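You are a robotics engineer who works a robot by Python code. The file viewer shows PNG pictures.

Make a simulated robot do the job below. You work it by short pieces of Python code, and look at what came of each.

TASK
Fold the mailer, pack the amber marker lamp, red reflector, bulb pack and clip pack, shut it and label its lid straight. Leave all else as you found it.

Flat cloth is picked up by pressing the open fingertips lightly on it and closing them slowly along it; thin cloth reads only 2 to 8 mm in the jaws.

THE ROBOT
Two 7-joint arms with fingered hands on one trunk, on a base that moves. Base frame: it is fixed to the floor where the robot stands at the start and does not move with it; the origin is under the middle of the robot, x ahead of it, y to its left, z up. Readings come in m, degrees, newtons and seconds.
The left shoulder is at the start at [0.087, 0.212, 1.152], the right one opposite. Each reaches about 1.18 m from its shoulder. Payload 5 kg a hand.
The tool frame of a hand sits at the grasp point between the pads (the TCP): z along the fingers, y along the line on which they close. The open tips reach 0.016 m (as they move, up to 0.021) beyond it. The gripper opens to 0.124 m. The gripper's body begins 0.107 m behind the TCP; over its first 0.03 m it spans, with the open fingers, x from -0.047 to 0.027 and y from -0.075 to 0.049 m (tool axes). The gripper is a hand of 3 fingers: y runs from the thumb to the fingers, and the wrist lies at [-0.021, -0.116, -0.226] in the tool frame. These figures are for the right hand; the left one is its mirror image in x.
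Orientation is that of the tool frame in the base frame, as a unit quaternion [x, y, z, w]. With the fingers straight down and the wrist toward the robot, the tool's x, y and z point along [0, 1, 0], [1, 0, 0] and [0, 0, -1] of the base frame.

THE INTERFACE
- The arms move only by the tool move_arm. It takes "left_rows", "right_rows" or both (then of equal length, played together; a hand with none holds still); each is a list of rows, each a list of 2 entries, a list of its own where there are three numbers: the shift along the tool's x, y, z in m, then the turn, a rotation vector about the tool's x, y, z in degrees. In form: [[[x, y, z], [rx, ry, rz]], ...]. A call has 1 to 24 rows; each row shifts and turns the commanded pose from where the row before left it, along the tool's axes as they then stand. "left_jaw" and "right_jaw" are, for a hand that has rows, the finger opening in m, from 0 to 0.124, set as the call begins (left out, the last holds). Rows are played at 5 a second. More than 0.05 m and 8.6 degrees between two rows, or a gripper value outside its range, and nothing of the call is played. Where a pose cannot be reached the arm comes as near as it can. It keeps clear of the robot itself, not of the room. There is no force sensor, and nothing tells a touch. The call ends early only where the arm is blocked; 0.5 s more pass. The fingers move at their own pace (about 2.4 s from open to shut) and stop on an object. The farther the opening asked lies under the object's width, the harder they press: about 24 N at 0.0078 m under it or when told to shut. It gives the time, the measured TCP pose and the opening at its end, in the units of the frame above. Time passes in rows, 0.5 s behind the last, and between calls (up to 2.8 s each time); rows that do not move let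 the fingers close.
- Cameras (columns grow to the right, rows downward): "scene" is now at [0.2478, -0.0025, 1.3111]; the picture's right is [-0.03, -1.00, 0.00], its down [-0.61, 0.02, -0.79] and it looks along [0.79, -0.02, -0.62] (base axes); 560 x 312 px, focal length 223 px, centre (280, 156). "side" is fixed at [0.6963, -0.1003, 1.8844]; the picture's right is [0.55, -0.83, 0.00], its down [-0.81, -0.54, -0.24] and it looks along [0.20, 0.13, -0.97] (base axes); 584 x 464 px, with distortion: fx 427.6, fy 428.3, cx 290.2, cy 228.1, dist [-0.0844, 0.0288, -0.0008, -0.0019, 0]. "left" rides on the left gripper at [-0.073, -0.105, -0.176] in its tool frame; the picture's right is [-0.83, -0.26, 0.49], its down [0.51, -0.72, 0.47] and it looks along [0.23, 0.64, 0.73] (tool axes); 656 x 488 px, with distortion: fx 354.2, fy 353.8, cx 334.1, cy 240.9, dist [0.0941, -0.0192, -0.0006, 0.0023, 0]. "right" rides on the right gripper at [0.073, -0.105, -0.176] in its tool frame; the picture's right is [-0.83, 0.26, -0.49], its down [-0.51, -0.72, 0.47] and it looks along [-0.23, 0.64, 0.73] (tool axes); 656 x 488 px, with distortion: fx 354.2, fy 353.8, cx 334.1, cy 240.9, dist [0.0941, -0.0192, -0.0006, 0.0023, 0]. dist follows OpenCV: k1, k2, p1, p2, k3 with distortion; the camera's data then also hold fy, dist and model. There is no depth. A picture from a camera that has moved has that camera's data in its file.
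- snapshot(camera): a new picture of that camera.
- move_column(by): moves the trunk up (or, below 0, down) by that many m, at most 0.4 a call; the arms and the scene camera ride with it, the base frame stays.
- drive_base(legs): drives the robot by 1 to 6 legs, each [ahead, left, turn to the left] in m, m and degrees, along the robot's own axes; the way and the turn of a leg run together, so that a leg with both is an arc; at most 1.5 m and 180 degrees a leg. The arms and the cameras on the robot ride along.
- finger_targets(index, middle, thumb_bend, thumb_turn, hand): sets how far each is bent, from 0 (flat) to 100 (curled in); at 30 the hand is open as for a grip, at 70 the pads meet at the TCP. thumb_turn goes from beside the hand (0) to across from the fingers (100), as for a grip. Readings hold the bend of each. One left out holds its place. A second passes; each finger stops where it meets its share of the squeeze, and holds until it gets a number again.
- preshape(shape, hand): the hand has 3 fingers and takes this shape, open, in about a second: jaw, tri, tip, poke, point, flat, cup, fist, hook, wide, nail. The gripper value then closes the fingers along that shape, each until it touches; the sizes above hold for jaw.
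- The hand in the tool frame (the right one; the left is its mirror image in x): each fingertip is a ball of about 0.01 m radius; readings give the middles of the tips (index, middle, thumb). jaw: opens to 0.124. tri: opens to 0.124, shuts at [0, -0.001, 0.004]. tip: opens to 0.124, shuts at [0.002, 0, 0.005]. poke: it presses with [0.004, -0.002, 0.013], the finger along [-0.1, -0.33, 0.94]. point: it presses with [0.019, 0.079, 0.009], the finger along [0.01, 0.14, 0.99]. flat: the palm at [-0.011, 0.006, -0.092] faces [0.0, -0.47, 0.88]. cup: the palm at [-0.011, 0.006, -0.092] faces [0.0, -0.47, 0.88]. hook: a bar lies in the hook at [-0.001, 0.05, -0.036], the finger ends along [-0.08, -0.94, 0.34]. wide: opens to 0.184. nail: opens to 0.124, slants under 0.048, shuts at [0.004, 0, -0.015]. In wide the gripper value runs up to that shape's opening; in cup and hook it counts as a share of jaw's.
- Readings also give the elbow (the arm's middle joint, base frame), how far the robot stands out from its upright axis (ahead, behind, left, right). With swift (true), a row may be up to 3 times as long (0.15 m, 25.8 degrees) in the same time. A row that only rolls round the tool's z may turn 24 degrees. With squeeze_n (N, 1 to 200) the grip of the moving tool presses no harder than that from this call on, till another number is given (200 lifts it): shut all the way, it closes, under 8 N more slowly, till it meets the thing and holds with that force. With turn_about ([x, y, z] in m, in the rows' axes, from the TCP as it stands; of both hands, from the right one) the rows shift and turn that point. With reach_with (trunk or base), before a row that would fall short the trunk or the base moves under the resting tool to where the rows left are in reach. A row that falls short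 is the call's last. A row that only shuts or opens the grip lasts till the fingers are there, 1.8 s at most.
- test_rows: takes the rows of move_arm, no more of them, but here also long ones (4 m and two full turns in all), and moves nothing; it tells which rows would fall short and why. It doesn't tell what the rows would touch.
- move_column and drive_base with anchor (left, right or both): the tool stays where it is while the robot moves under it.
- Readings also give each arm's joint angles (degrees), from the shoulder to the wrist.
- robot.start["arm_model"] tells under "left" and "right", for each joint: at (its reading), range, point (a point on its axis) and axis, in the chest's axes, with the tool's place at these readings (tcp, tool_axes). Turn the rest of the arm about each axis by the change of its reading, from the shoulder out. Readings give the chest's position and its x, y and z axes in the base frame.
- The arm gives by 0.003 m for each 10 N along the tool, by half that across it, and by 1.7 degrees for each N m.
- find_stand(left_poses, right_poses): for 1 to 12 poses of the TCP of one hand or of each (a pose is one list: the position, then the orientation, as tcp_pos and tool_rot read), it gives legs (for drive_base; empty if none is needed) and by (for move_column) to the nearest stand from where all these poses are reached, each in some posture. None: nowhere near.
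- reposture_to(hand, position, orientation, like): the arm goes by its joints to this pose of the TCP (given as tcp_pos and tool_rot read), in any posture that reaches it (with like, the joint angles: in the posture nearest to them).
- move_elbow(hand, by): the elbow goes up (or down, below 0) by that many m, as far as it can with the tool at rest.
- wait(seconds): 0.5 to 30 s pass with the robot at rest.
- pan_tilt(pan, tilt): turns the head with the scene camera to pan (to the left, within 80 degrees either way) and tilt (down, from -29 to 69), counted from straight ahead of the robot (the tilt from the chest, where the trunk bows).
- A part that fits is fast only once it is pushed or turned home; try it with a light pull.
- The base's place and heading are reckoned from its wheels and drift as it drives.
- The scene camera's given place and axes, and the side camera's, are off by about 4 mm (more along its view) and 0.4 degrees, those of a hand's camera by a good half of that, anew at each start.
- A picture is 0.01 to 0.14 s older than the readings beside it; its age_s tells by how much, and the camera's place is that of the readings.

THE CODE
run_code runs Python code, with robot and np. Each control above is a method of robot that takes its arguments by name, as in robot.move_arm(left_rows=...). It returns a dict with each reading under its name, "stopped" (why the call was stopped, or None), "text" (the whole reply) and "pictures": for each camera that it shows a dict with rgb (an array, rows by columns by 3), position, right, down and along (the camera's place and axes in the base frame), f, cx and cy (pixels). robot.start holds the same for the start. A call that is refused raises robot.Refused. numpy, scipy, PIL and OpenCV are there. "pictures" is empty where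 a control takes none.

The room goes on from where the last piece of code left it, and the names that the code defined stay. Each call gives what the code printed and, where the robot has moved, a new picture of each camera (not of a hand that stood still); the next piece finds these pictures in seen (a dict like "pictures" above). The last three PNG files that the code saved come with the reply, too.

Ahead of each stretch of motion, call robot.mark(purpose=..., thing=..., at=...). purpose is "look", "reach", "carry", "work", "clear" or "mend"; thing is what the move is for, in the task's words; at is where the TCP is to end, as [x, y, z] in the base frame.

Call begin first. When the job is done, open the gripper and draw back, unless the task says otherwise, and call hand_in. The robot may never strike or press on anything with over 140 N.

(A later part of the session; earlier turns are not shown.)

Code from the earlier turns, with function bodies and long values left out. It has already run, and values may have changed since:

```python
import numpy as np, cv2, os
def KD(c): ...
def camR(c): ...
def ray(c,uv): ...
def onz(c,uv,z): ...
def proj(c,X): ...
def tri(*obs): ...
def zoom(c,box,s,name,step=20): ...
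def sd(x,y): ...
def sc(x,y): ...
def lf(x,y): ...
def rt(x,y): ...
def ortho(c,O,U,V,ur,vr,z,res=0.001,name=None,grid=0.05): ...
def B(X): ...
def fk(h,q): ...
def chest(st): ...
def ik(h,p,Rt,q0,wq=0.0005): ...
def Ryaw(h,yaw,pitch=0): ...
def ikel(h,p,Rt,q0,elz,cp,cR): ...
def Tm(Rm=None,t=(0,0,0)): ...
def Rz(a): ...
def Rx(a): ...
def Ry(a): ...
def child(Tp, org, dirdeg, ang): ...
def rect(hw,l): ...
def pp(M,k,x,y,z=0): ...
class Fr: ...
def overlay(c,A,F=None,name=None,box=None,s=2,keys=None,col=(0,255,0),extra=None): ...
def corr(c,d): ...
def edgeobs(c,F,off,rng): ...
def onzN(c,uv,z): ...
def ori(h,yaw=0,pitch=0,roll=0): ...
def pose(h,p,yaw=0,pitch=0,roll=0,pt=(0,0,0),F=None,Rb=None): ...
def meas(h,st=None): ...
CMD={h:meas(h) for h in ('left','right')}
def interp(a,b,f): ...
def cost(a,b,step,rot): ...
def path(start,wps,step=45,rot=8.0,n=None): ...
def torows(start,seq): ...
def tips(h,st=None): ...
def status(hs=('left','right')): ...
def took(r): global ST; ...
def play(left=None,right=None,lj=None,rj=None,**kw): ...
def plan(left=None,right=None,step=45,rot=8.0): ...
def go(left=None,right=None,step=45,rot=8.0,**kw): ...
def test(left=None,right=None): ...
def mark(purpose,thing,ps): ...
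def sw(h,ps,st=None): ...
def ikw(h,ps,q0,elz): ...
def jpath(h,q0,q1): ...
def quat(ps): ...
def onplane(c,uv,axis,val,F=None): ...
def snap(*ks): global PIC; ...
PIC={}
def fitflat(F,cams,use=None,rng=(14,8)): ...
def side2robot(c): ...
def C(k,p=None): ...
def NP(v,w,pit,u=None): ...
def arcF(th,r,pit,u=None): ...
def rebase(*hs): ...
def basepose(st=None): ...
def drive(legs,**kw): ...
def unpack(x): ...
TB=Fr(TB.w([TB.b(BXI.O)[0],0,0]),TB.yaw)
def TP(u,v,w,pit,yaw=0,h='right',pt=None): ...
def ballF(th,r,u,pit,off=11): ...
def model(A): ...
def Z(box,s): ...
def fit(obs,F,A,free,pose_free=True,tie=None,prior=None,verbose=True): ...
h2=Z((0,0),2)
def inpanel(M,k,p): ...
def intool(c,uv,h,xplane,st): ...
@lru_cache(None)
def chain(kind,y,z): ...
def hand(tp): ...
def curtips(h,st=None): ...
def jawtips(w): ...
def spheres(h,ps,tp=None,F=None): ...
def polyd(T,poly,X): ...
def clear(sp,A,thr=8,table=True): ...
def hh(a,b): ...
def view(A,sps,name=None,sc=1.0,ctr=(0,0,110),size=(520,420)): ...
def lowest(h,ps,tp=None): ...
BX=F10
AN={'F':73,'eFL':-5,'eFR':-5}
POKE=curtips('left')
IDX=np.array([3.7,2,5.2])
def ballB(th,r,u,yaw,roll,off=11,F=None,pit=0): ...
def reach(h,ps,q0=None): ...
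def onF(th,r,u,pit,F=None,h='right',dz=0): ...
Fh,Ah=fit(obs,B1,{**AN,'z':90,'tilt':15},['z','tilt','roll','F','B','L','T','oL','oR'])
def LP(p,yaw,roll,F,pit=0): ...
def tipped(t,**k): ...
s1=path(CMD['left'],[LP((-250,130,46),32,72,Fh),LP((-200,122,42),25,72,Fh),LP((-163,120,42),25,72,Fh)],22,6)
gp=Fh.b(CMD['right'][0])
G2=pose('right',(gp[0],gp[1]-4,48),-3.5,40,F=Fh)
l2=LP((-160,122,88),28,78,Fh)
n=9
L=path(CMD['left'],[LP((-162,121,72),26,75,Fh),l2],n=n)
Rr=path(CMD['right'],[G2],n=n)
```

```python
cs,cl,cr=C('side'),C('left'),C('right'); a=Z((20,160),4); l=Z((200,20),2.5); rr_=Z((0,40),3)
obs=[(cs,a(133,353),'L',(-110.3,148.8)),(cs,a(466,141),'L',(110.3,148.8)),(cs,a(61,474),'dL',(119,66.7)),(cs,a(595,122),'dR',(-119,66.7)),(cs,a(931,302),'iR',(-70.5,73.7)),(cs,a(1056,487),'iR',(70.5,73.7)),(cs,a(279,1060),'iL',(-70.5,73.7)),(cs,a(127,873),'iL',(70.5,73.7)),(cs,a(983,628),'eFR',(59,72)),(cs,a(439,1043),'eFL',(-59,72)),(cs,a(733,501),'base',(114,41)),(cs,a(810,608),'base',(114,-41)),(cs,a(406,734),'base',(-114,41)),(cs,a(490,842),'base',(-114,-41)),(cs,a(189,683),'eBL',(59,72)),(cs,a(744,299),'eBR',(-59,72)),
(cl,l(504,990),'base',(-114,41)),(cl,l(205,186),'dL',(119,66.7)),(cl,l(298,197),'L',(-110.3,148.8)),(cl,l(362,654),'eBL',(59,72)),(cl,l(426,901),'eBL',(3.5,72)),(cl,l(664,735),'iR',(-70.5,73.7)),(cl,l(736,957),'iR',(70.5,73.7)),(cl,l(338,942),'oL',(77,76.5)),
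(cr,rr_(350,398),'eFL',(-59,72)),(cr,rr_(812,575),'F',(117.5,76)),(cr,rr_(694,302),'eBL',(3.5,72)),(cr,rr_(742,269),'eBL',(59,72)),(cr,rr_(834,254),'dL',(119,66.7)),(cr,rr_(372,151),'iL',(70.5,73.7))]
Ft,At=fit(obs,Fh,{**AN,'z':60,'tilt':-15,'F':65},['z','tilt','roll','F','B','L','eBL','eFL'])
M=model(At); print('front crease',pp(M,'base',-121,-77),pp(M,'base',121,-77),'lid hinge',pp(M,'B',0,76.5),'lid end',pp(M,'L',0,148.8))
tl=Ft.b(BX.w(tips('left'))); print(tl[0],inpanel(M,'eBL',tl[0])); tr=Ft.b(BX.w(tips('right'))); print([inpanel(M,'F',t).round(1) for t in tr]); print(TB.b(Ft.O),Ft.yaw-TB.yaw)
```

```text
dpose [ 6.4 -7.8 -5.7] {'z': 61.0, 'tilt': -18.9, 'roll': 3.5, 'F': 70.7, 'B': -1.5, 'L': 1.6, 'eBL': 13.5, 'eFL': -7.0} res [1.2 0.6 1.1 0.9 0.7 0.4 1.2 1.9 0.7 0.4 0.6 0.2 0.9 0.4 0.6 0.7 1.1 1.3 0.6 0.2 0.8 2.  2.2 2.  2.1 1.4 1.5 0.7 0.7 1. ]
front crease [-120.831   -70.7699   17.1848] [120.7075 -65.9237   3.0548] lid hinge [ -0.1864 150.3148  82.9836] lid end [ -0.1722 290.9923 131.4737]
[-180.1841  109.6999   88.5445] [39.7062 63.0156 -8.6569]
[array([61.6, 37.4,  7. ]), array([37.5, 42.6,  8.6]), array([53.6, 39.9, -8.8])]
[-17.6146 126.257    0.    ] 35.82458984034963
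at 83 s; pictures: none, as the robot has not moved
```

```python
F2=Fr(Ft.w([0,7,0]),Ft.yaw)   # frame with the front crease on the table
def tipped(t,B=-2,**k): return {**AN,'tilt':-t,'z':154*np.sin(np.radians(t)),'B':B,**k}
def tipF(t): return Fr(F2.w([0,-154*(1-np.cos(np.radians(t))),0]),F2.yaw)
def rest_on(p):
    for t in np.arange(40,5,-0.5):
        c=clear(spheres('left',p,POKE,tipF(t)),tipped(t),0.5,False)
        if c: return t,c
for pt_,yw,rl in (((-140,108,82),32,80),((-110,112,76),42,82),((-75,118,70),55,82),((-75,118,62),58,78)):
    p=LP(pt_,yw,rl,F2); print(pt_,rest_on(p),[c for c in clear(spheres('left',p,POKE,F2),{},30) if c[1]=='table'],reach('left',p))
# pressing phase: base tilt t -> 0, wall resting on the left hand
def Brest(p,t):
    for B in np.arange(120,-6,-1.):
        c=clear(spheres('left',p,POKE,tipF(t)),tipped(t,B),0.5,False)
        if c: return B,c
for t,pt_,yw,rl in ((20,(-75,118,68),56,80),(12,(-75,122,60),58,76),(5,(-75,125,52),60,72),(0,(-75,126,48),62,70)):
    p=LP(pt_,yw,rl,F2); print(t,Brest(p,t),[c for c in clear(spheres('left',p,POKE,F2),{},30) if c[1]=='table'],reach('left',p))
```

```text
(-140, 108, 82) (np.float64(31.5), [(0, 'eBL', 'th2')]) [(26, 'table', 'wrist')] (array([ 23.,  16.,   7.,  89.,  89., -55.,  10.]), 0, 0, array([-385., -436.,   68.]))
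(-110, 112, 76) (np.float64(29.5), [(0, 'eBL', 'th1')]) [(12, 'table', 'wrist')] (array([ 31.,  15.,   5.,  77.,  94., -65.,   3.]), 0, 0, array([-373., -375.,   84.]))
(-75, 118, 70) (np.float64(25.5), [(0, 'eBL', 'th1')]) [(6, 'table', 'wrist')] (array([ 43.,  14.,   3.,  60.,  95., -78.,  -5.]), 0, 0, array([-358., -289.,  122.]))
(-75, 118, 62) (np.float64(24.0), [(0, 'eBL', 'th1')]) [(15, 'table', 'wrist')] (array([ 44.,  15.,   1.,  58.,  93., -80.,  -7.]), 0, 0, array([-363., -277.,  132.]))
20 (np.float64(14.0), [(0, 'eBL', 'th1')]) [(12, 'table', 'wrist')] (array([ 43.,  14.,   2.,  60.,  94., -78.,  -5.]), 0, 0, array([-361., -286.,  126.]))
12 (np.float64(30.0), [(-1, 'B', 'th2'), (0, 'B', 'idx3'), (0, 'L', 'th2'), (0, 'dL', 'th2'), (0, 'eBL', 'th2')]) [(21, 'table', 'wrist')] (array([ 45.,  15.,   0.,  58.,  92., -79.,  -7.]), 0, 0, array([-366., -274.,  135.]))
5 (np.float64(44.0), [(0, 'B', 'idx3'), (0, 'dL', 'th1')]) [(29, 'table', 'wrist')] (array([ 46.,  16.,  -1.,  57.,  90., -80., -10.]), 0, 0, array([-370., -264.,  143.]))
0 (np.float64(54.0), [(0, 'B', 'idx3')]) [] (array([ 48.,  16.,  -2.,  55.,  89., -81., -11.]), 0, 0, array([-371., -255.,  150.]))
at 83 s; pictures: none, as the robot has not moved
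```

```python
rebase('left','right')
l3=LP((-72,120,66),66,79,F2); print(rest_on(l3),reach('left',l3))
L=path(CMD['left'],[LP((-140,110,80),36,79,F2),LP((-105,115,72),52,80,F2),l3],14,5)
g=F2.b(CMD['right'][0]); G3=(CMD['right'][0]-[0,0,0.013],CMD['right'][1]@Rx(-2))
mark('work','mailer back wall',l3)
play(left=L,right=path(CMD['right'],[G3],n=len(L))); status(); snap()
zoom(PIC['side'],(20,160,300,440),4,'b.png'); zoom(PIC['right'],(0,40,420,340),3,'c.png');
```

```text
(np.float64(23.5), [(-1, 'dL', 'th1')]) (array([ 51.,  14.,   0.,  47.,  92., -88., -12.]), 0, 0, array([-354., -231.,  165.]))
left tcp [-95.1  28.8  66.2] err [-1.5  1.3  2.8] [-0.4 -0.1  0.2] w 0.0 poke [71.0, 93.0, 100.0, 100.0] elb [-520. -170.  169.] q [ 52.  17.  -6.  47.  99. -86. -12.]
   tips [[-92.6, 25.0, 69.5], [-121.4, 81.2, 63.9], [-116.6, 71.6, 83.4]]
right tcp [ -76.4 -199.5   34. ] err [-0.1 -0.3 -2. ] [ 0.1  0.  -0.2] w 0.0001 jaw [70.0, 71.0, 68.0, 100.0] elb [  67. -848.  231.] q [ 46.  48. -71. 113. -44. -20.  92.]
   tips [[-82.4, -192.1, 33.8], [-61.2, -194.0, 35.6], [-76.6, -206.5, 24.6]]
at 85 s; pictures: scene, right, left, side, b.png, c.png
```

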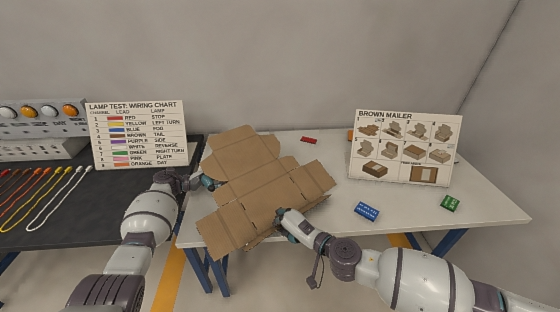

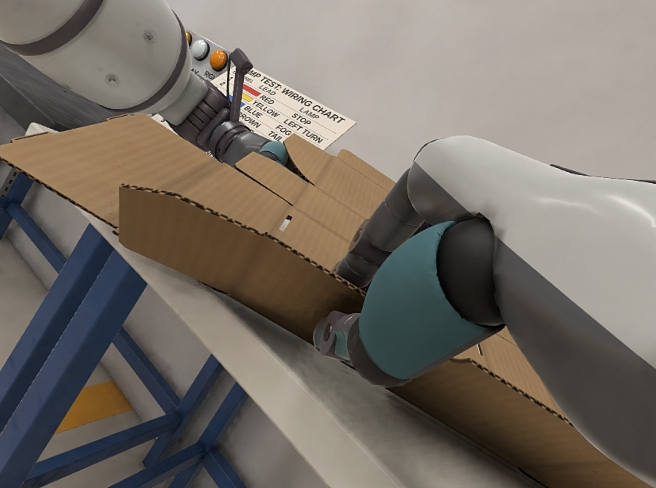

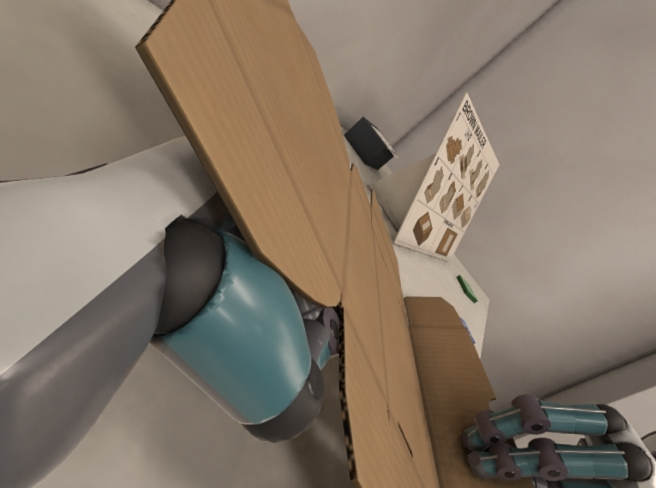

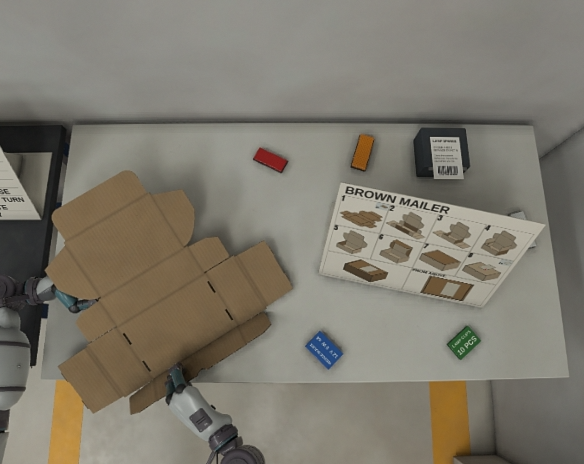

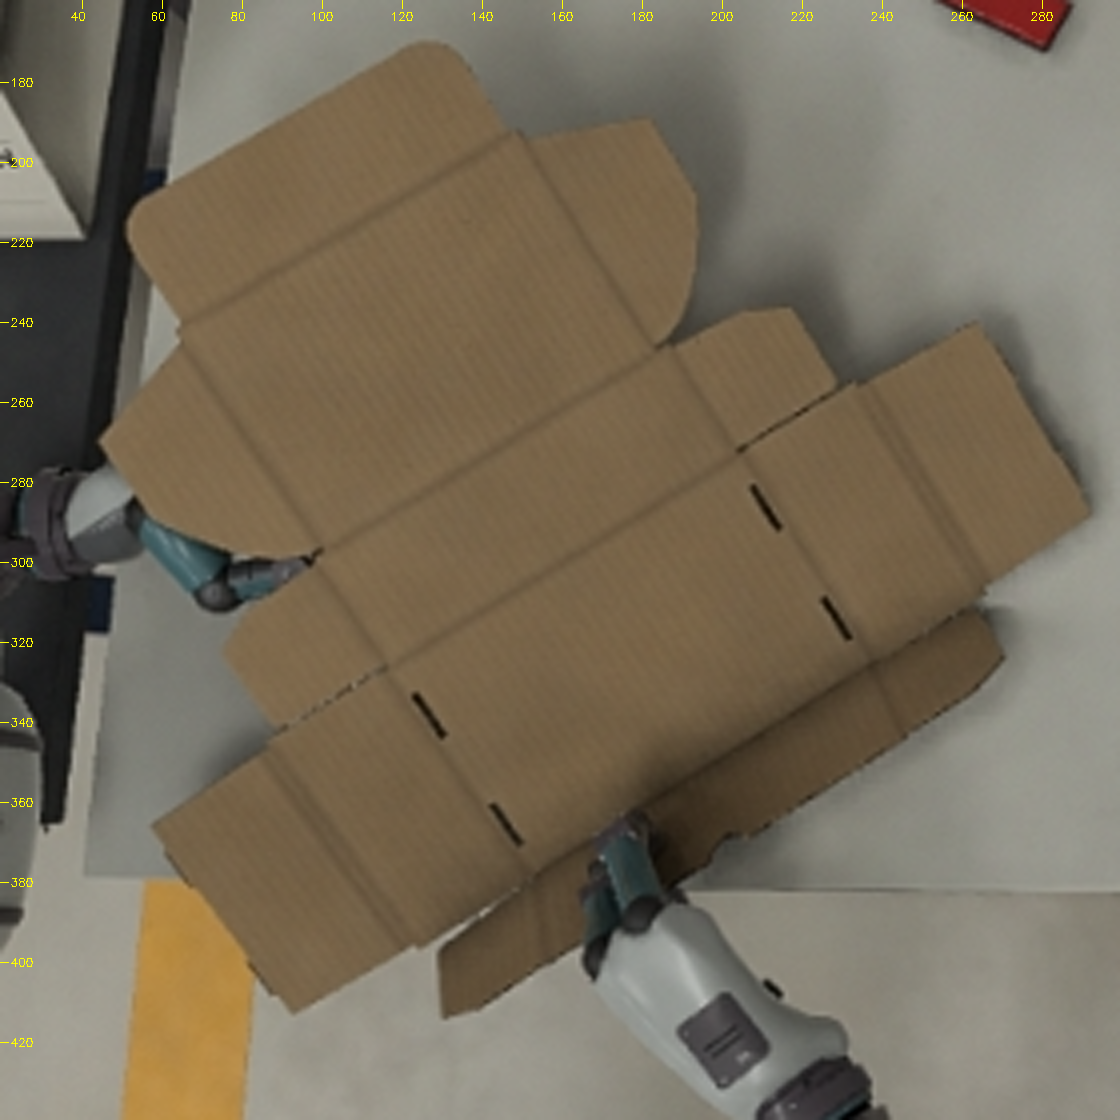

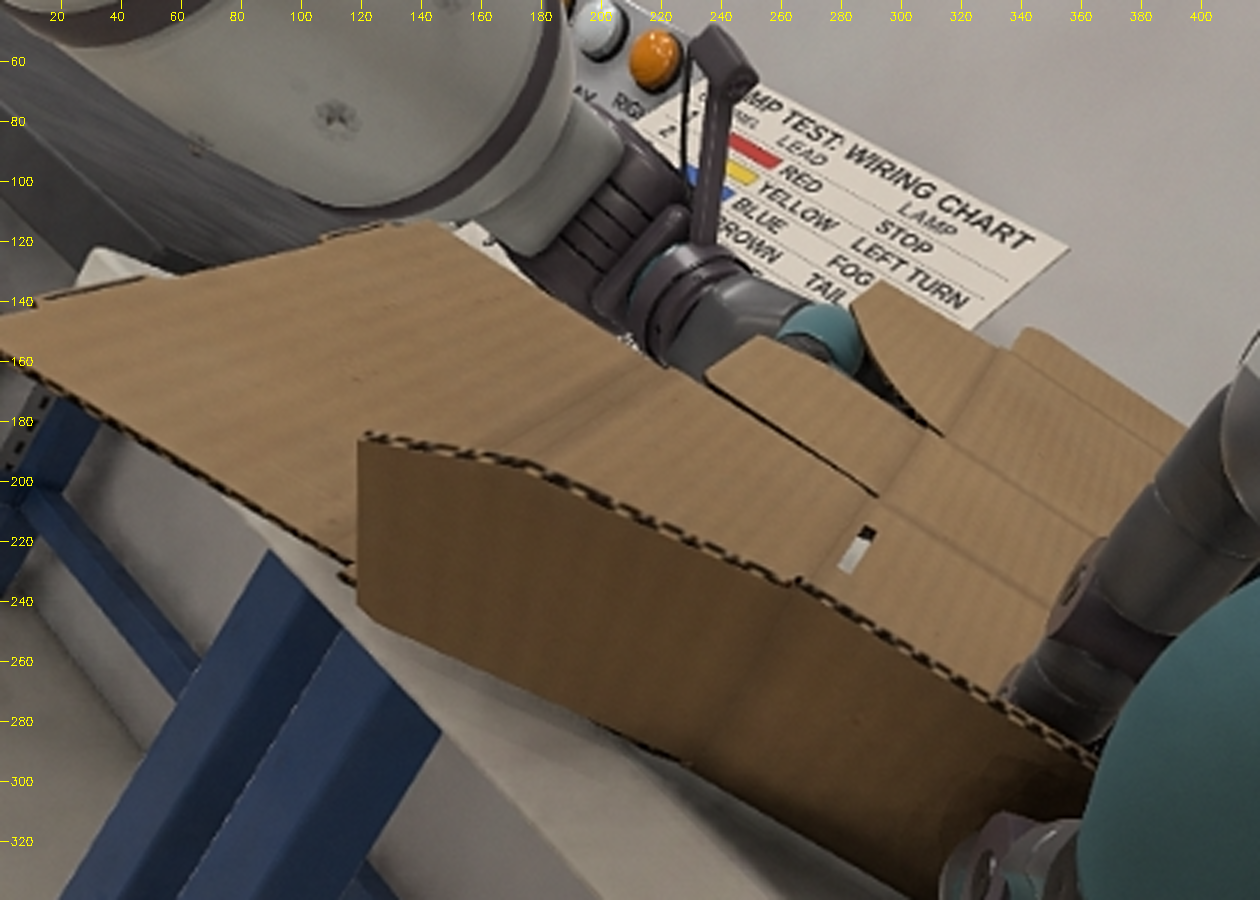

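```python
cs,cl,cr=C('side'),C('left'),C('right')
obs=[(cs,a(178,330),'L',(-110.3,148.8)),(cs,a(517,130),'L',(110.3,148.8)),(cs,a(99,441),'dL',(119,66.7)),(cs,a(652,119),'dR',(-119,66.7)),(cs,a(976,322),'iR',(-70.5,73.7)),(cs,a(1091,513),'iR',(70.5,73.7)),(cs,a(295,1013),'iL',(-70.5,73.7)),(cs,a(152,825),'iL',(70.5,73.7)),(cs,a(1005,657),'eFR',(59,72)),(cs,a(443,1019),'eFL',(-59,72)),(cs,a(766,508),'base',(114,41)),(cs,a(837,618),'base',(114,-41)),(cs,a(429,715),'base',(-114,41)),(cs,a(506,824),'base',(-114,-41)),(cs,a(222,651),'eBL',(59,72)),(cs,a(792,308),'eBR',(-59,72)),
(cl,(137,46.5),'dL',(66,66.7)),(cl,(405,440),'base',(-114,41)),
(cr,rr_(362,438),'eFL',(-59,72)),(cr,rr_(797,580),'F',(117.5,76)),(cr,rr_(705,375),'eBL',(3.5,72)),(cr,rr_(758,335),'eBL',(59,72)),(cr,rr_(883,280),'dL',(119,66.7)),(cr,rr_(437,221),'iL',(70.5,73.7)),(cr,rr_(857,549),'base',(-114,41))]
Ft,At=fit(obs,Ft,{**At},['z','tilt','roll','F','B','L','eBL','eFL','dL'])
M=model(At); fc=pp(M,'base',0,-77); print('front crease',pp(M,'base',-121,-77),pp(M,'base',121,-77))
F2=Fr(Ft.w([0,fc[1]+77,0]),Ft.yaw); print(TB.b(F2.O),F2.yaw-TB.yaw)
BX=F2; status()
TJ=jawtips(0.08); THJ=TJ[2]
steps=[(22,(-122,16),34),(22,(-122,14),22),(16,(-112,13),13),(8,(-102,12),5),(0,(-95,11),0)]
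for t,(v,w),pit in steps:
    p=pose('right',(-72,v,w),0,pit,pt=THJ); print(t,clear(spheres('right',p,TJ,tipF(t)),tipped(t,F=71),12))
```

```text
dpose [10.4 -6.6 -3.8] {'z': 59.9, 'tilt': -22.8, 'roll': 0.6, 'F': 71.8, 'B': -7.5, 'L': 20.1, 'eBL': 3.8, 'eFL': -7.2, 'dL': -41.5} res [ 4.1  1.5 12.9  0.3  0.5  0.4  1.1  1.   0.3  0.5  0.7  0.5  0.9  0.4  1.3  1.  99.3  2.2  0.8  0.5  1.3  1.4 10.6  1.2  0.3]
front crease [-121.0036  -65.1469    0.6202] [120.9812 -64.0971  -1.8823]
[-11.8653 137.5545   0.    ] 31.992010036568132
left tcp [-97.3 120.7  66.2] err [-1.7  1.1  2.8] [-0.3 -0.2  0.2] w 0.0 poke [71.0, 93.0, 100.0, 100.0] elb [-498. -123.  169.] q [ 52.  17.  -6.  47.  99. -86. -12.]
   tips [[-94.5, 117.2, 69.5], [-129.2, 169.9, 63.9], [-123.4, 160.9, 83.4]]
right tcp [ -54.3 -104.3   34. ] err [-0.1 -0.3 -2. ] [ 0.1  0.1 -0.2] w 0.0001 jaw [70.0, 71.0, 68.0, 100.0] elb [ 158. -733.  231.] q [ 46.  48. -71. 113. -44. -20.  92.]
   tips [[-61.1, -97.6, 33.8], [-39.8, -97.2, 35.6], [-53.8, -111.3, 24.6]]
22 [(8, 'table', 'th3'), (12, 'F', 'th3')]
22 [(6, 'table', 'th3'), (7, 'F', 'th2'), (12, 'F', 'th1')]
16 [(-3, 'F', 'th2'), (0, 'F', 'th1'), (5, 'base', 'idx3'), (5, 'base', 'mid3'), (5, 'table', 'th3'), (9, 'F', 'th3')]
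8 [(-11, 'F', 'th2'), (-9, 'F', 'th1'), (-1, 'base', 'idx3'), (-1, 'base', 'mid3'), (4, 'table', 'th3'), (5, 'F', 'th3'), (11, 'table', 'idx3'), (11, 'table', 'mid3')]
0 [(-13, 'F', 'th1'), (-12, 'F', 'th2'), (0, 'base', 'idx3'), (0, 'base', 'mid3'), (2, 'F', 'th3'), (2, 'table', 'idx3'), (2, 'table', 'mid3'), (3, 'table', 'th3'), (10, 'base', 'th3')]
at 85 s; pictures: none, as the robot has not moved
```

```python
obs[16]=(cl,(137,46.5),'dL',(119,66.7))
Ft,At=fit(obs,Ft,{**At,'L':0,'dL':0,'B':0},['z','tilt','roll','F','B','L','eBL','eFL','dL'])
M=model(At); fc=pp(M,'base',0,-77); F2=Fr(Ft.w([0,fc[1]+77,0]),Ft.yaw); BX=F2; print(fc,tips('left')[0])
rebase('left','right')
UR=-76; RT=lambda v,w,pit:pose('right',(UR,v,w),0,pit,pt=THJ)
r0=CMD['right']; r1=(r0[0]+[0,0,0.012],r0[1])
mark('work','mailer base and back wall',RT(-97,5,-3))
play(right=[r0,interp(r0,r1,.5),r1]+path(r1,[RT(-124,17,32),RT(-122,14,22)],8,4),rj=0.08)
Rr=path(CMD['right'],[RT(-114,13,13),RT(-106,12,5),RT(-99,10,0),RT(-97,6,-2.5)],n=9)
L=path(CMD['left'],[LP((-86,123,58),66,75,F2),LP((-80,126,49),66,70,F2)],n=9)
play(left=L,right=Rr); status(); snap()
AA={**AN,'B':55,'F':85}
overlay(C('side'),AA,box=(20,160,300,440),s=4,name='b.png'); overlay(C('right'),AA,name='c.png');
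```

```text
dpose [-0.  -0.9  0.1] {'z': 62.3, 'tilt': -23.6, 'roll': 0.2, 'F': 73.0, 'B': -1.5, 'L': -4.0, 'eBL': 0.2, 'eFL': -6.8, 'dL': 8.1} res [0.6 0.9 1.2 1.2 0.4 0.3 1.  0.9 0.3 0.8 0.7 0.5 0.8 0.4 0.9 0.9 1.7 1.7 0.8 0.2 0.7 0.2 0.4 1.3 0.8]
[ -0.0033 -63.7541  -0.1831] [-94.2278 117.4204  69.5479]
left tcp [-84.6 129.4  43. ] err [-0.3 -1.4 -4.3] [ 0.3  0.3 -0.2] w 0.0 poke [70.0, 93.0, 100.0, 100.0] elb [-481.  -97.  199.] q [ 57.  16. -10.  40.  94. -86. -20.]
   tips [[-80.8, 125.9, 45.7], [-112.6, 180.4, 50.7], [-106.1, 168.1, 68.1]]
right tcp [-76.1 -46.5  16.4] err [-0.1 -0.1  9.6] [ 1.8  0.1 -0.1] w 0.079 jaw [45.0, 44.0, 45.0, 99.0] elb [ 197. -495.  378.] q [  87.   33. -102.  104.   38.  -49.   56.]
   tips [[-85.2, 1.5, 10.7], [-60.0, 3.6, 10.6], [-75.8, -97.3, 14.5]]
at 92 s; pictures: scene, right, left, side, b.png, c.png
```

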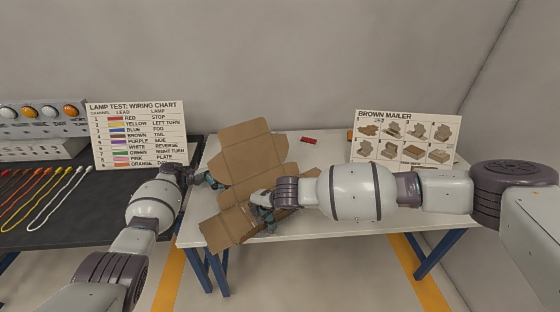

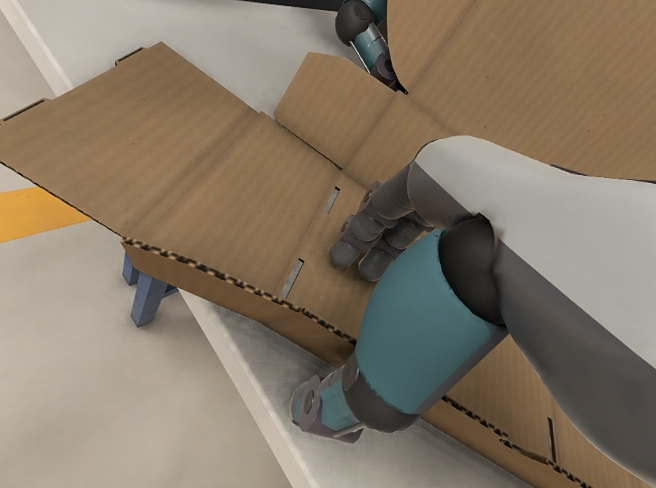

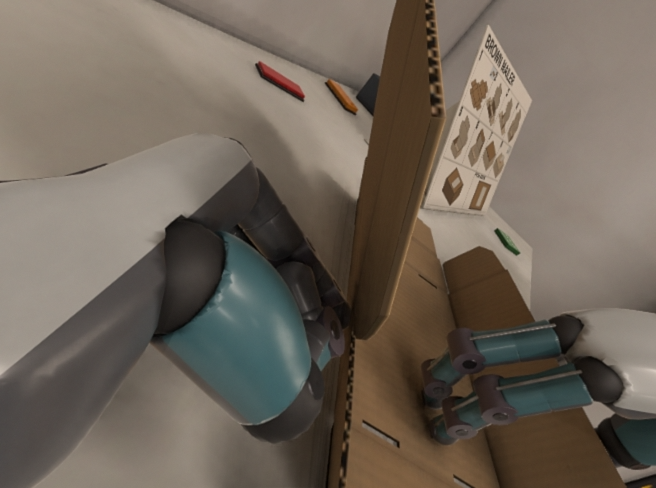

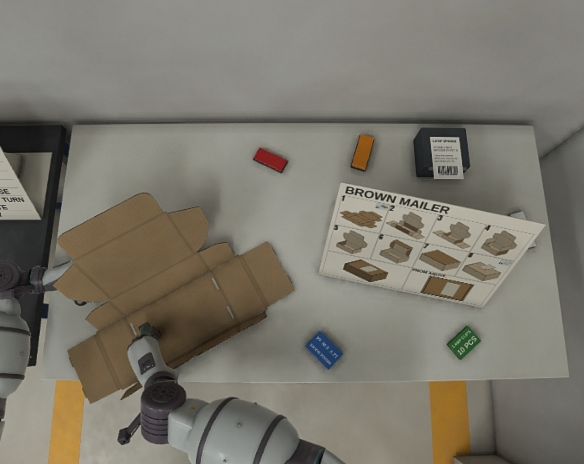

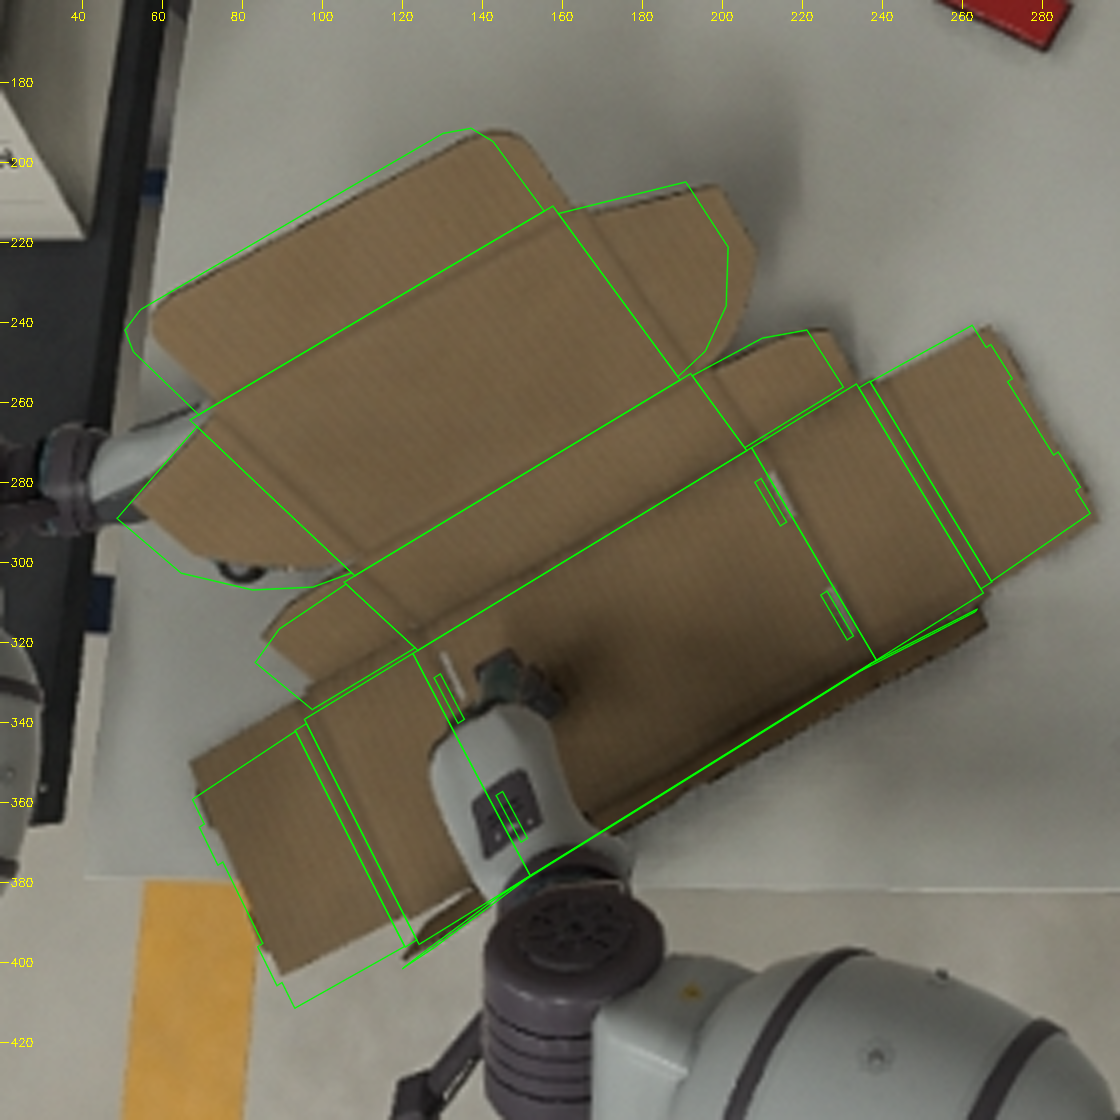

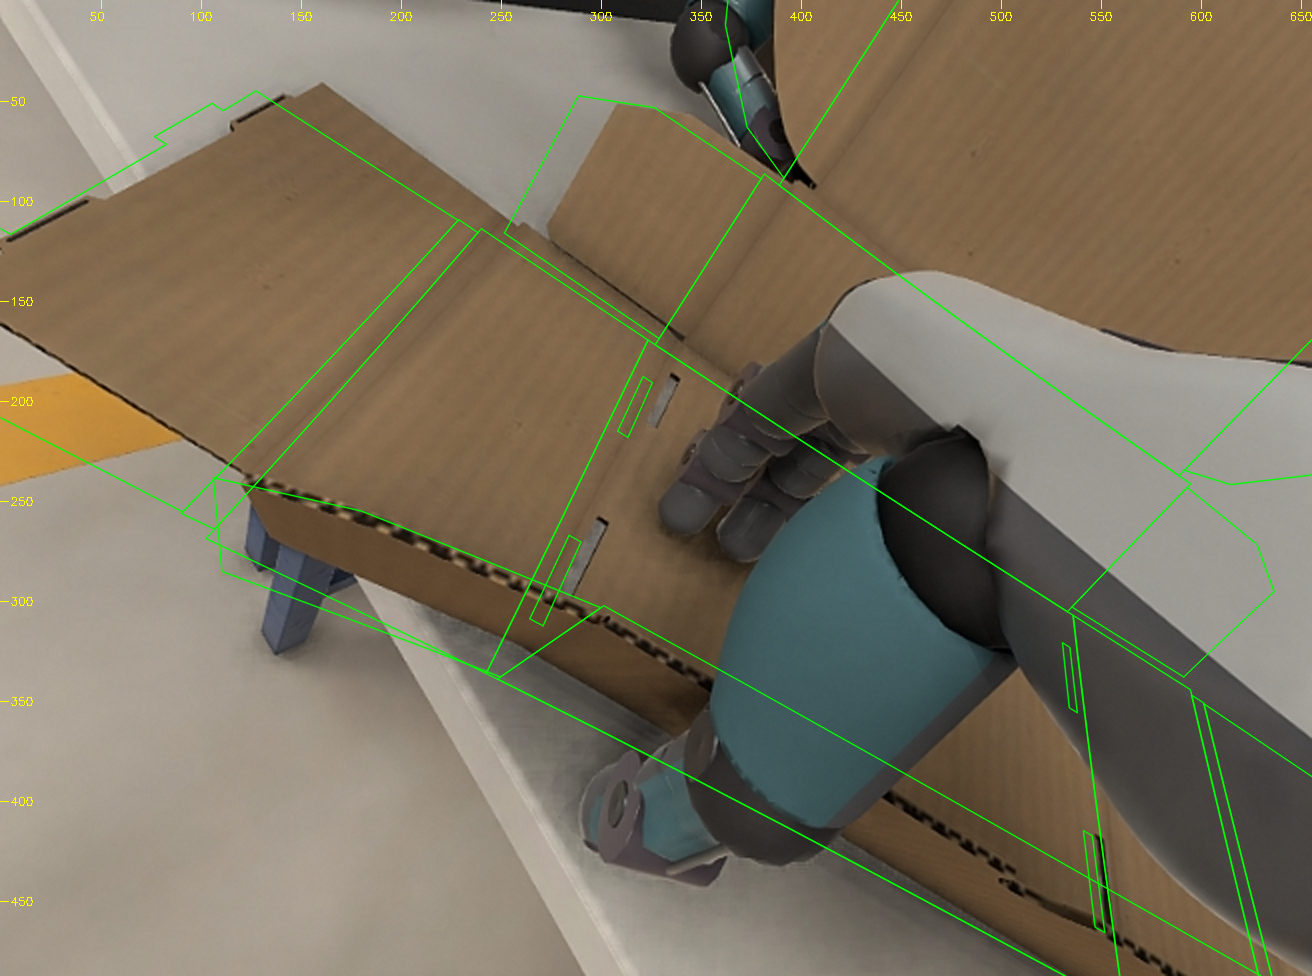

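```python
cs,cl,cr=C('side'),C('left'),C('right')
obs=[(cs,a(132,502),'dL',(119,66.7)),(cs,a(718,185),'dR',(-119,66.7)),(cs,a(989,325),'iR',(-70.5,73.7)),(cs,a(1100,521),'iR',(70.5,73.7)),(cs,a(281,975),'iL',(-70.5,73.7)),(cs,a(189,762),'iL',(70.5,73.7)),(cs,a(988,626),'eFR',(59,72)),(cs,a(403,960),'eFL',(-59,72)),(cs,a(783,493),'base',(114,41)),(cs,a(453,676),'base',(-114,41)),(cs,a(260,636),'eBL',(59,72)),(cs,a(827,329),'eBR',(-59,72)),
(cr,h2(322,84),'iL',(70.5,73.7)),(cr,h2(664,401),'base',(-114,41)),(cr,h2(586,557),'base',(-114,-41)),(cr,h2(617,104),'eBL',(59,72)),(cr,h2(246,481),'eFL',(-59,72)),(cr,h2(607,619),'F',(117.5,76)),(cl,(380,434),'base',(-114,41)),(cl,(440,114),'dL',(66,66.7))]
F3,A3=fit(obs,F2,{**AN,'B':52},['F','B','L','eBL','eFL','dL']); BX=F3
print(tips('left')[0],inpanel(model(A3),'B',tips('left')[0]),tips('right'))
UL=-86
PB=lambda th:ballB(th,np.interp(th,[52,90,145],[69,66,64]),UL,np.interp(th,[52,145],[64,70]),np.interp(th,[52,90,115,145],[70,64,56,45]),F=BX)
spR=spheres('right',meas('right'))
for th in (60,80,100,110,116,122): print(th,clear(spheres('left',PB(th),POKE),{**A3,'B':th},8),[c for c in clear(spR,{**A3,'B':th},25) if c[1] in 'BLT' or c[1][0]=='d'][:3],reach('left',PB(th))[:3])
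```

```text
dpose [ 6.9  6.6 -2.7] {'F': 75.0, 'B': 65.2, 'L': -44.8, 'eBL': -3.6, 'eFL': -6.5, 'dL': 79.8} res [28.8  9.2  0.3  0.6  1.1  1.1  0.4  0.6  0.5  0.7  0.7  1.5  1.7  0.7  0.5  1.7  1.5  0.3  1.7 25.8]
[-93.1806 115.0575  45.7074] [-93.1806  58.3591 -14.9722] [[ -91.7794   -9.4446   10.7108]
 [ -66.7049   -6.1064   10.6468]
 [ -77.7135 -107.6681   14.5377]]
60 [(-16, 'dL', 'palm'), (-15, 'L', 'palm'), (-12, 'L', 'idx1'), (-8, 'L', 'th3'), (-8, 'dL', 'th3'), (-7, 'L', 'idx2'), (-3, 'L', 'th2'), (-3, 'dL', 'th2'), (0, 'L', 'idx3'), (1, 'B', 'idx3'), (5, 'dL', 'idx1')] [] (array([ 60.,  16., -11.,  37.,  93., -87., -22.]), 0, 0)
80 [(1, 'B', 'idx3'), (1, 'L', 'th2'), (1, 'dL', 'th2'), (3, 'L', 'th3'), (3, 'dL', 'th3'), (4, 'L', 'idx3'), (6, 'L', 'idx2')] [] (array([ 55.,  17., -12.,  48.,  92., -86., -17.]), 0, 0)
100 [(1, 'B', 'idx3'), (5, 'L', 'idx3'), (7, 'L', 'th2'), (7, 'dL', 'th2')] [] (array([ 52.,  18., -13.,  57.,  89., -84., -14.]), 0, 0)
110 [(1, 'B', 'idx3'), (5, 'L', 'idx3')] [] (array([ 50.,  19., -14.,  62.,  87., -83., -13.]), 0, 0)
116 [(1, 'B', 'idx3'), (5, 'L', 'idx3')] [(23, 'dL', 'idx1'), (25, 'dL', 'idx2')] (array([ 49.,  19., -15.,  64.,  86., -83., -13.]), 0, 0)
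122 [(1, 'B', 'idx3'), (6, 'L', 'idx3')] [(15, 'dL', 'idx1'), (16, 'dL', 'palm'), (17, 'dL', 'idx2')] (array([ 49.,  20., -15.,  66.,  85., -82., -13.]), 0, 0)
at 92 s; pictures: none, as the robot has not moved
```

```python
F3,A3=fit(obs[:-1],F2,{**AN,'B':52},['F','B','L','eBL','eFL']); BX=F3
print(tips('left')[0],inpanel(model(A3),'B',tips('left')[0]))
assert abs(A3['L'])<12
spR=spheres('right',meas('right'))
for th in (60,100,115): print(th,clear(spheres('left',PB(th),POKE),{**A3,'B':th},8),[c for c in clear(spR,{**A3,'B':th},25) if c[1] in 'BLT' or c[1][0]=='d'][:3])
seq=[PB(t) for t in (60,68,77,86,95,103,110,115)]
mark('work','mailer back wall',seq[-1])
play(left=seq); status(); snap()
AA={**A3,'B':113}
overlay(C('left'),AA,name='a.png'); overlay(C('side'),AA,box=(20,200,300,440),s=4,name='b.png'); overlay(C('right'),AA,name='c.png');
```

```text
dpose [ 6.8  6.4 -2.6] {'F': 75.2, 'B': 60.5, 'L': -1.1, 'eBL': -0.8, 'eFL': -6.4} res [0.3 0.4 0.3 0.6 1.2 1.1 0.4 0.6 0.5 0.6 0.6 0.3 1.9 0.6 0.5 1.4 1.5 0.3 1.5]
[-93.0138 115.3667  45.7074] [-93.0138  59.5468 -10.3808]
60 [(1, 'B', 'idx3'), (3, 'L', 'idx3'), (6, 'dL', 'th2'), (7, 'dL', 'th1'), (8, 'dL', 'th3')] []
100 [(1, 'B', 'idx3'), (5, 'L', 'idx3')] []
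115 [(1, 'B', 'idx3'), (5, 'L', 'idx3')] [(23, 'L', 'palm')]
left tcp [-90.6  64.   61.9] err [-0.4 -0.6 -0.6] [ 0.1  0.3 -0.2] w 0.0 poke [71.0, 93.0, 100.0, 100.0] elb [-525. -158.  167.] q [ 50.  19. -15.  64.  86. -83. -13.]
   tips [[-87.9, 59.2, 63.8], [-115.3, 112.8, 83.2], [-108.0, 96.8, 96.8]]
right tcp [-81.  -55.9  16.4] err [-0.7  0.7  9.6] [1.4 0.1 0. ] w 0.0774 jaw [42.0, 47.0, 46.0, 100.0] elb [ 208. -492.  379.] q [  87.   32. -102.  104.   39.  -49.   56.]
   tips [[-92.4, -5.0, 10.0], [-67.0, -9.4, 12.0], [-78.8, -104.2, 13.3]]
at 94 s; pictures: scene, left, side, a.png, b.png, c.png
```

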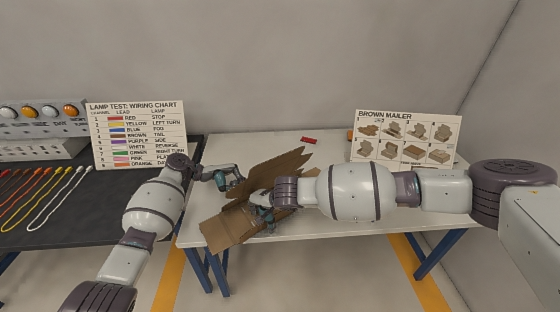

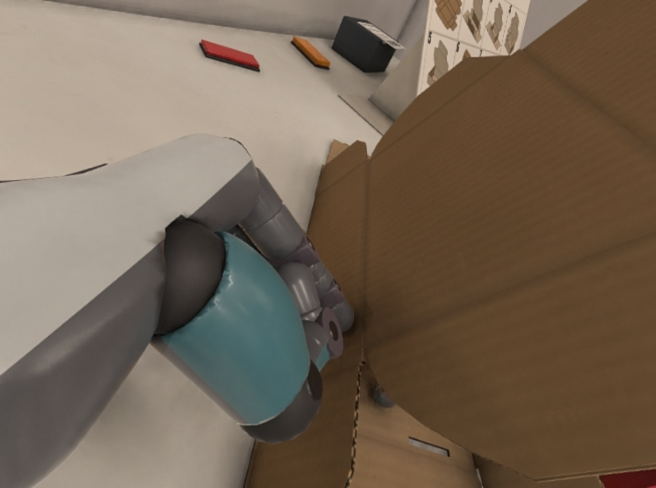

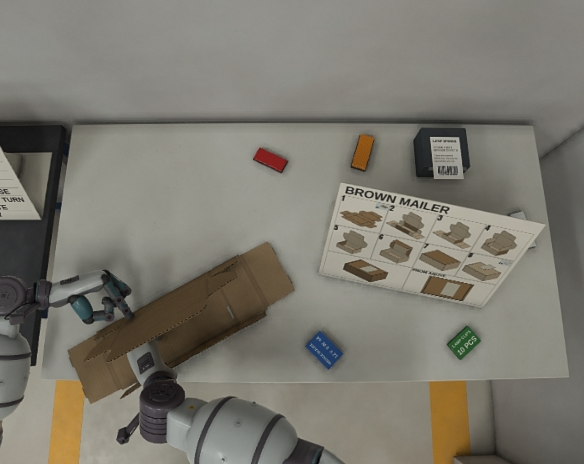

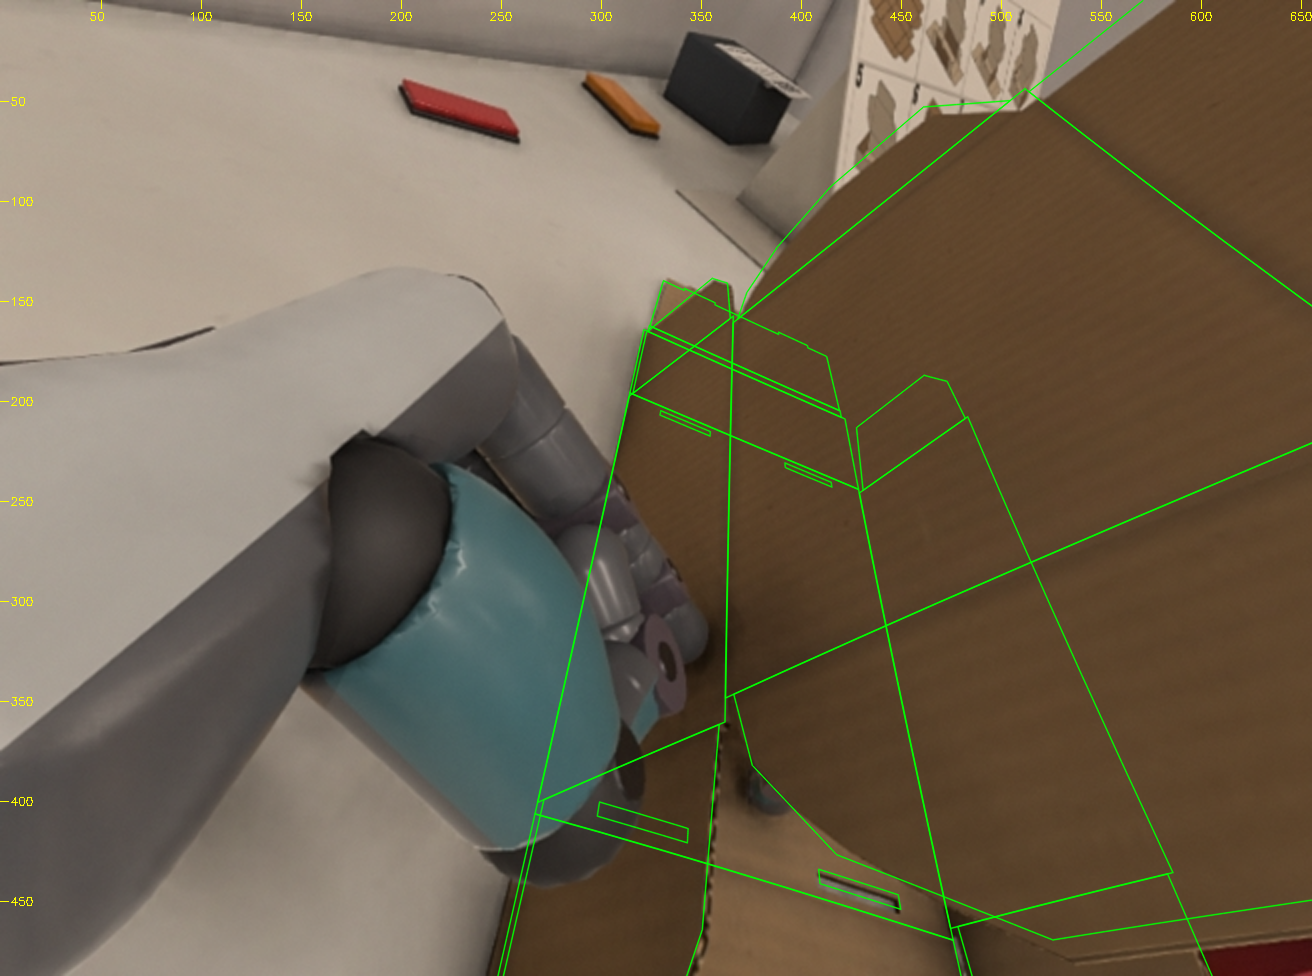

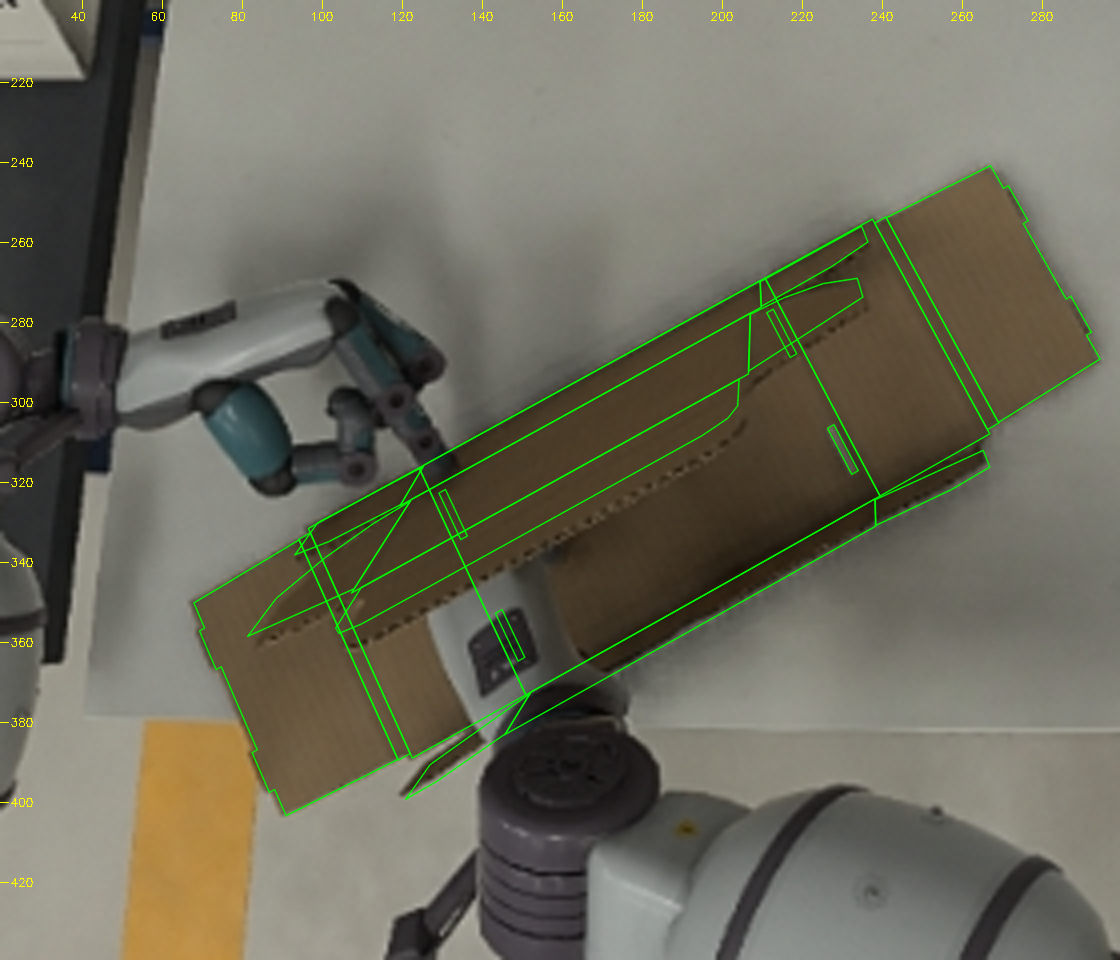

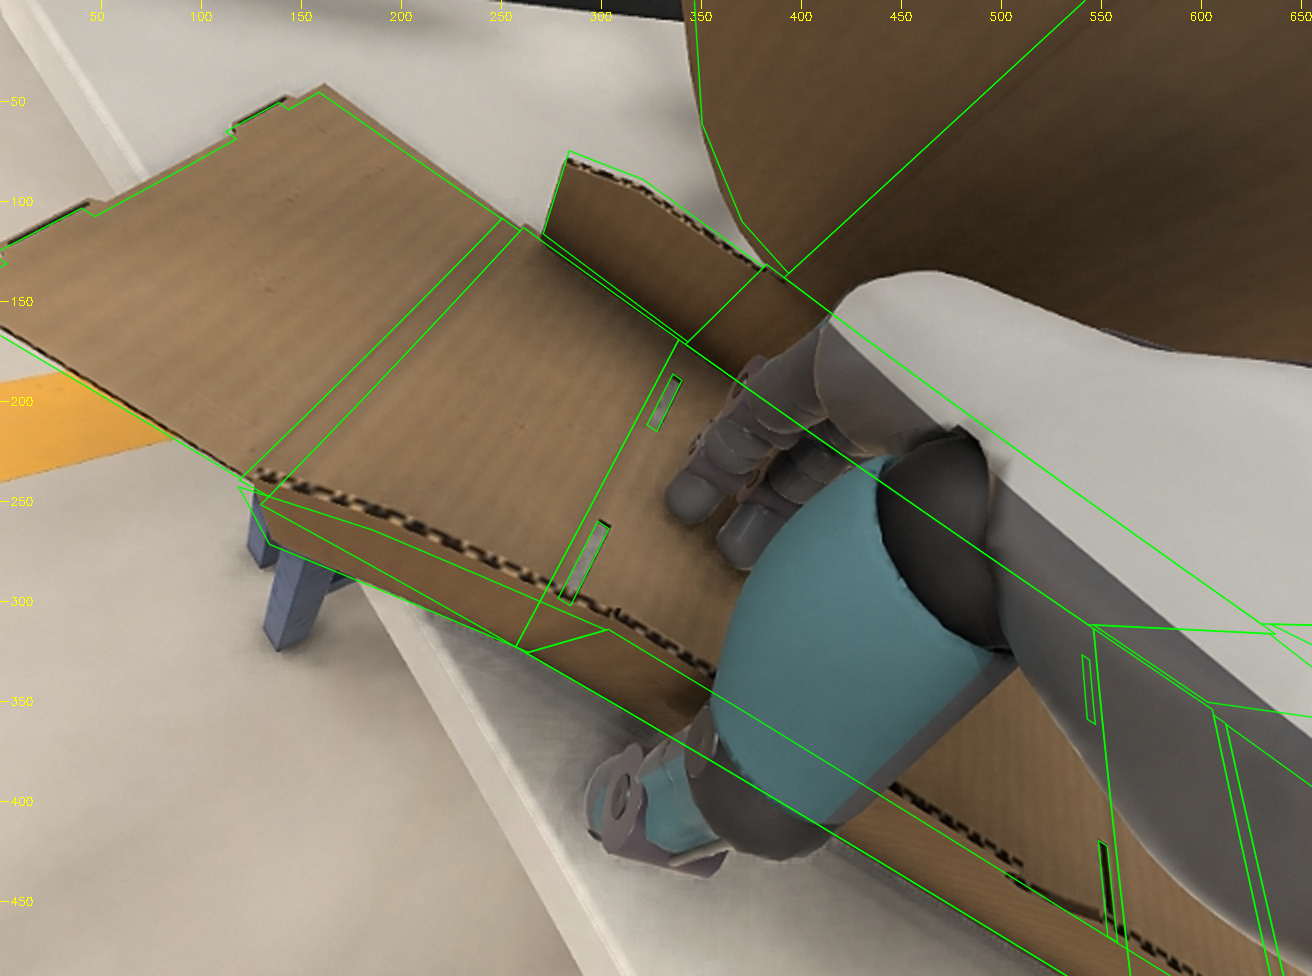

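```python
G=pose('right',(-76,-82,27),0,33,pt=(0,0,4.5))
spG=spheres('right',G,jawtips(0.002)); print(clear(spG,{**A3,'B':140,'F':76},10))
for th in (130,140,150): print(th,clear(spheres('left',PB(th),POKE),{**A3,'B':th},8),hh(spheres('left',PB(th),POKE),spG))
r0=(meas('right')[0]+[0,0,0.005],CMD['right'][1])
mark('work','mailer front wall (hold) and back wall',G)
play(right=path(CMD['right'],[r0],8)+path(r0,[G],n=8),rj=0.0)
seq=[PB(t) for t in (123,131,138,144,149,151,151)]
play(left=seq); status(); snap(); Pa=dict(PIC)
back=[PB(t) for t in (138,124,110,96,84,74,66)]
mark('clear','mailer back wall',back[-1])
play(left=back); snap()
overlay(C('left',Pa),{**A3,'B':150},name='a.png'); AA={**A3,'B':75}; overlay(C('side'),AA,box=(20,200,300,440),s=4,name='b.png'); overlay(C('right'),AA,name='c.png');
```

```text
[(-1, 'F', 'th3'), (2, 'F', 'idx3'), (2, 'F', 'mid3'), (4, 'T', 'palm'), (5, 'L', 'palm'), (7, 'L', 'idx1'), (7, 'L', 'mid1'), (7, 'T', 'idx1'), (7, 'T', 'mid1'), (9, 'F', 'idx2'), (9, 'F', 'mid2')]
130 [(1, 'B', 'idx3'), (6, 'L', 'idx3')] (94, 'idx3', 'idx2')
140 [(1, 'B', 'idx3'), (6, 'L', 'idx3')] (85, 'idx3', 'idx2')
150 [(1, 'B', 'idx3'), (6, 'L', 'idx3')] (78, 'idx3', 'idx2')
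left tcp [-88.8  35.5  42.2] err [1.2 3.9 1.5] [ 0.4 -0.  -0.1] w 0.0 poke [74.0, 93.0, 100.0, 100.0] elb [-551. -174.  148.] q [ 46.  21. -18.  75.  79. -79. -12.]
   tips [[-93.6, 29.1, 46.8], [-110.4, 80.1, 73.6], [-102.8, 61.7, 83.5]]
right tcp [-76.  -86.   29.3] err [ 0.  -1.5 -1.5] [-0.3  0.1  0.2] w 0.0205 jaw [64.0, 66.0, 64.0, 100.0] elb [ 206. -649.  263.] q [ 61.  44. -86. 114. -22. -40.  83.]
   tips [[-83.9, -66.4, 37.3], [-60.2, -70.2, 34.7], [-75.6, -99.9, 17.4]]
at 100 s; pictures: scene, right, left, side, a.png, b.png, c.png
```

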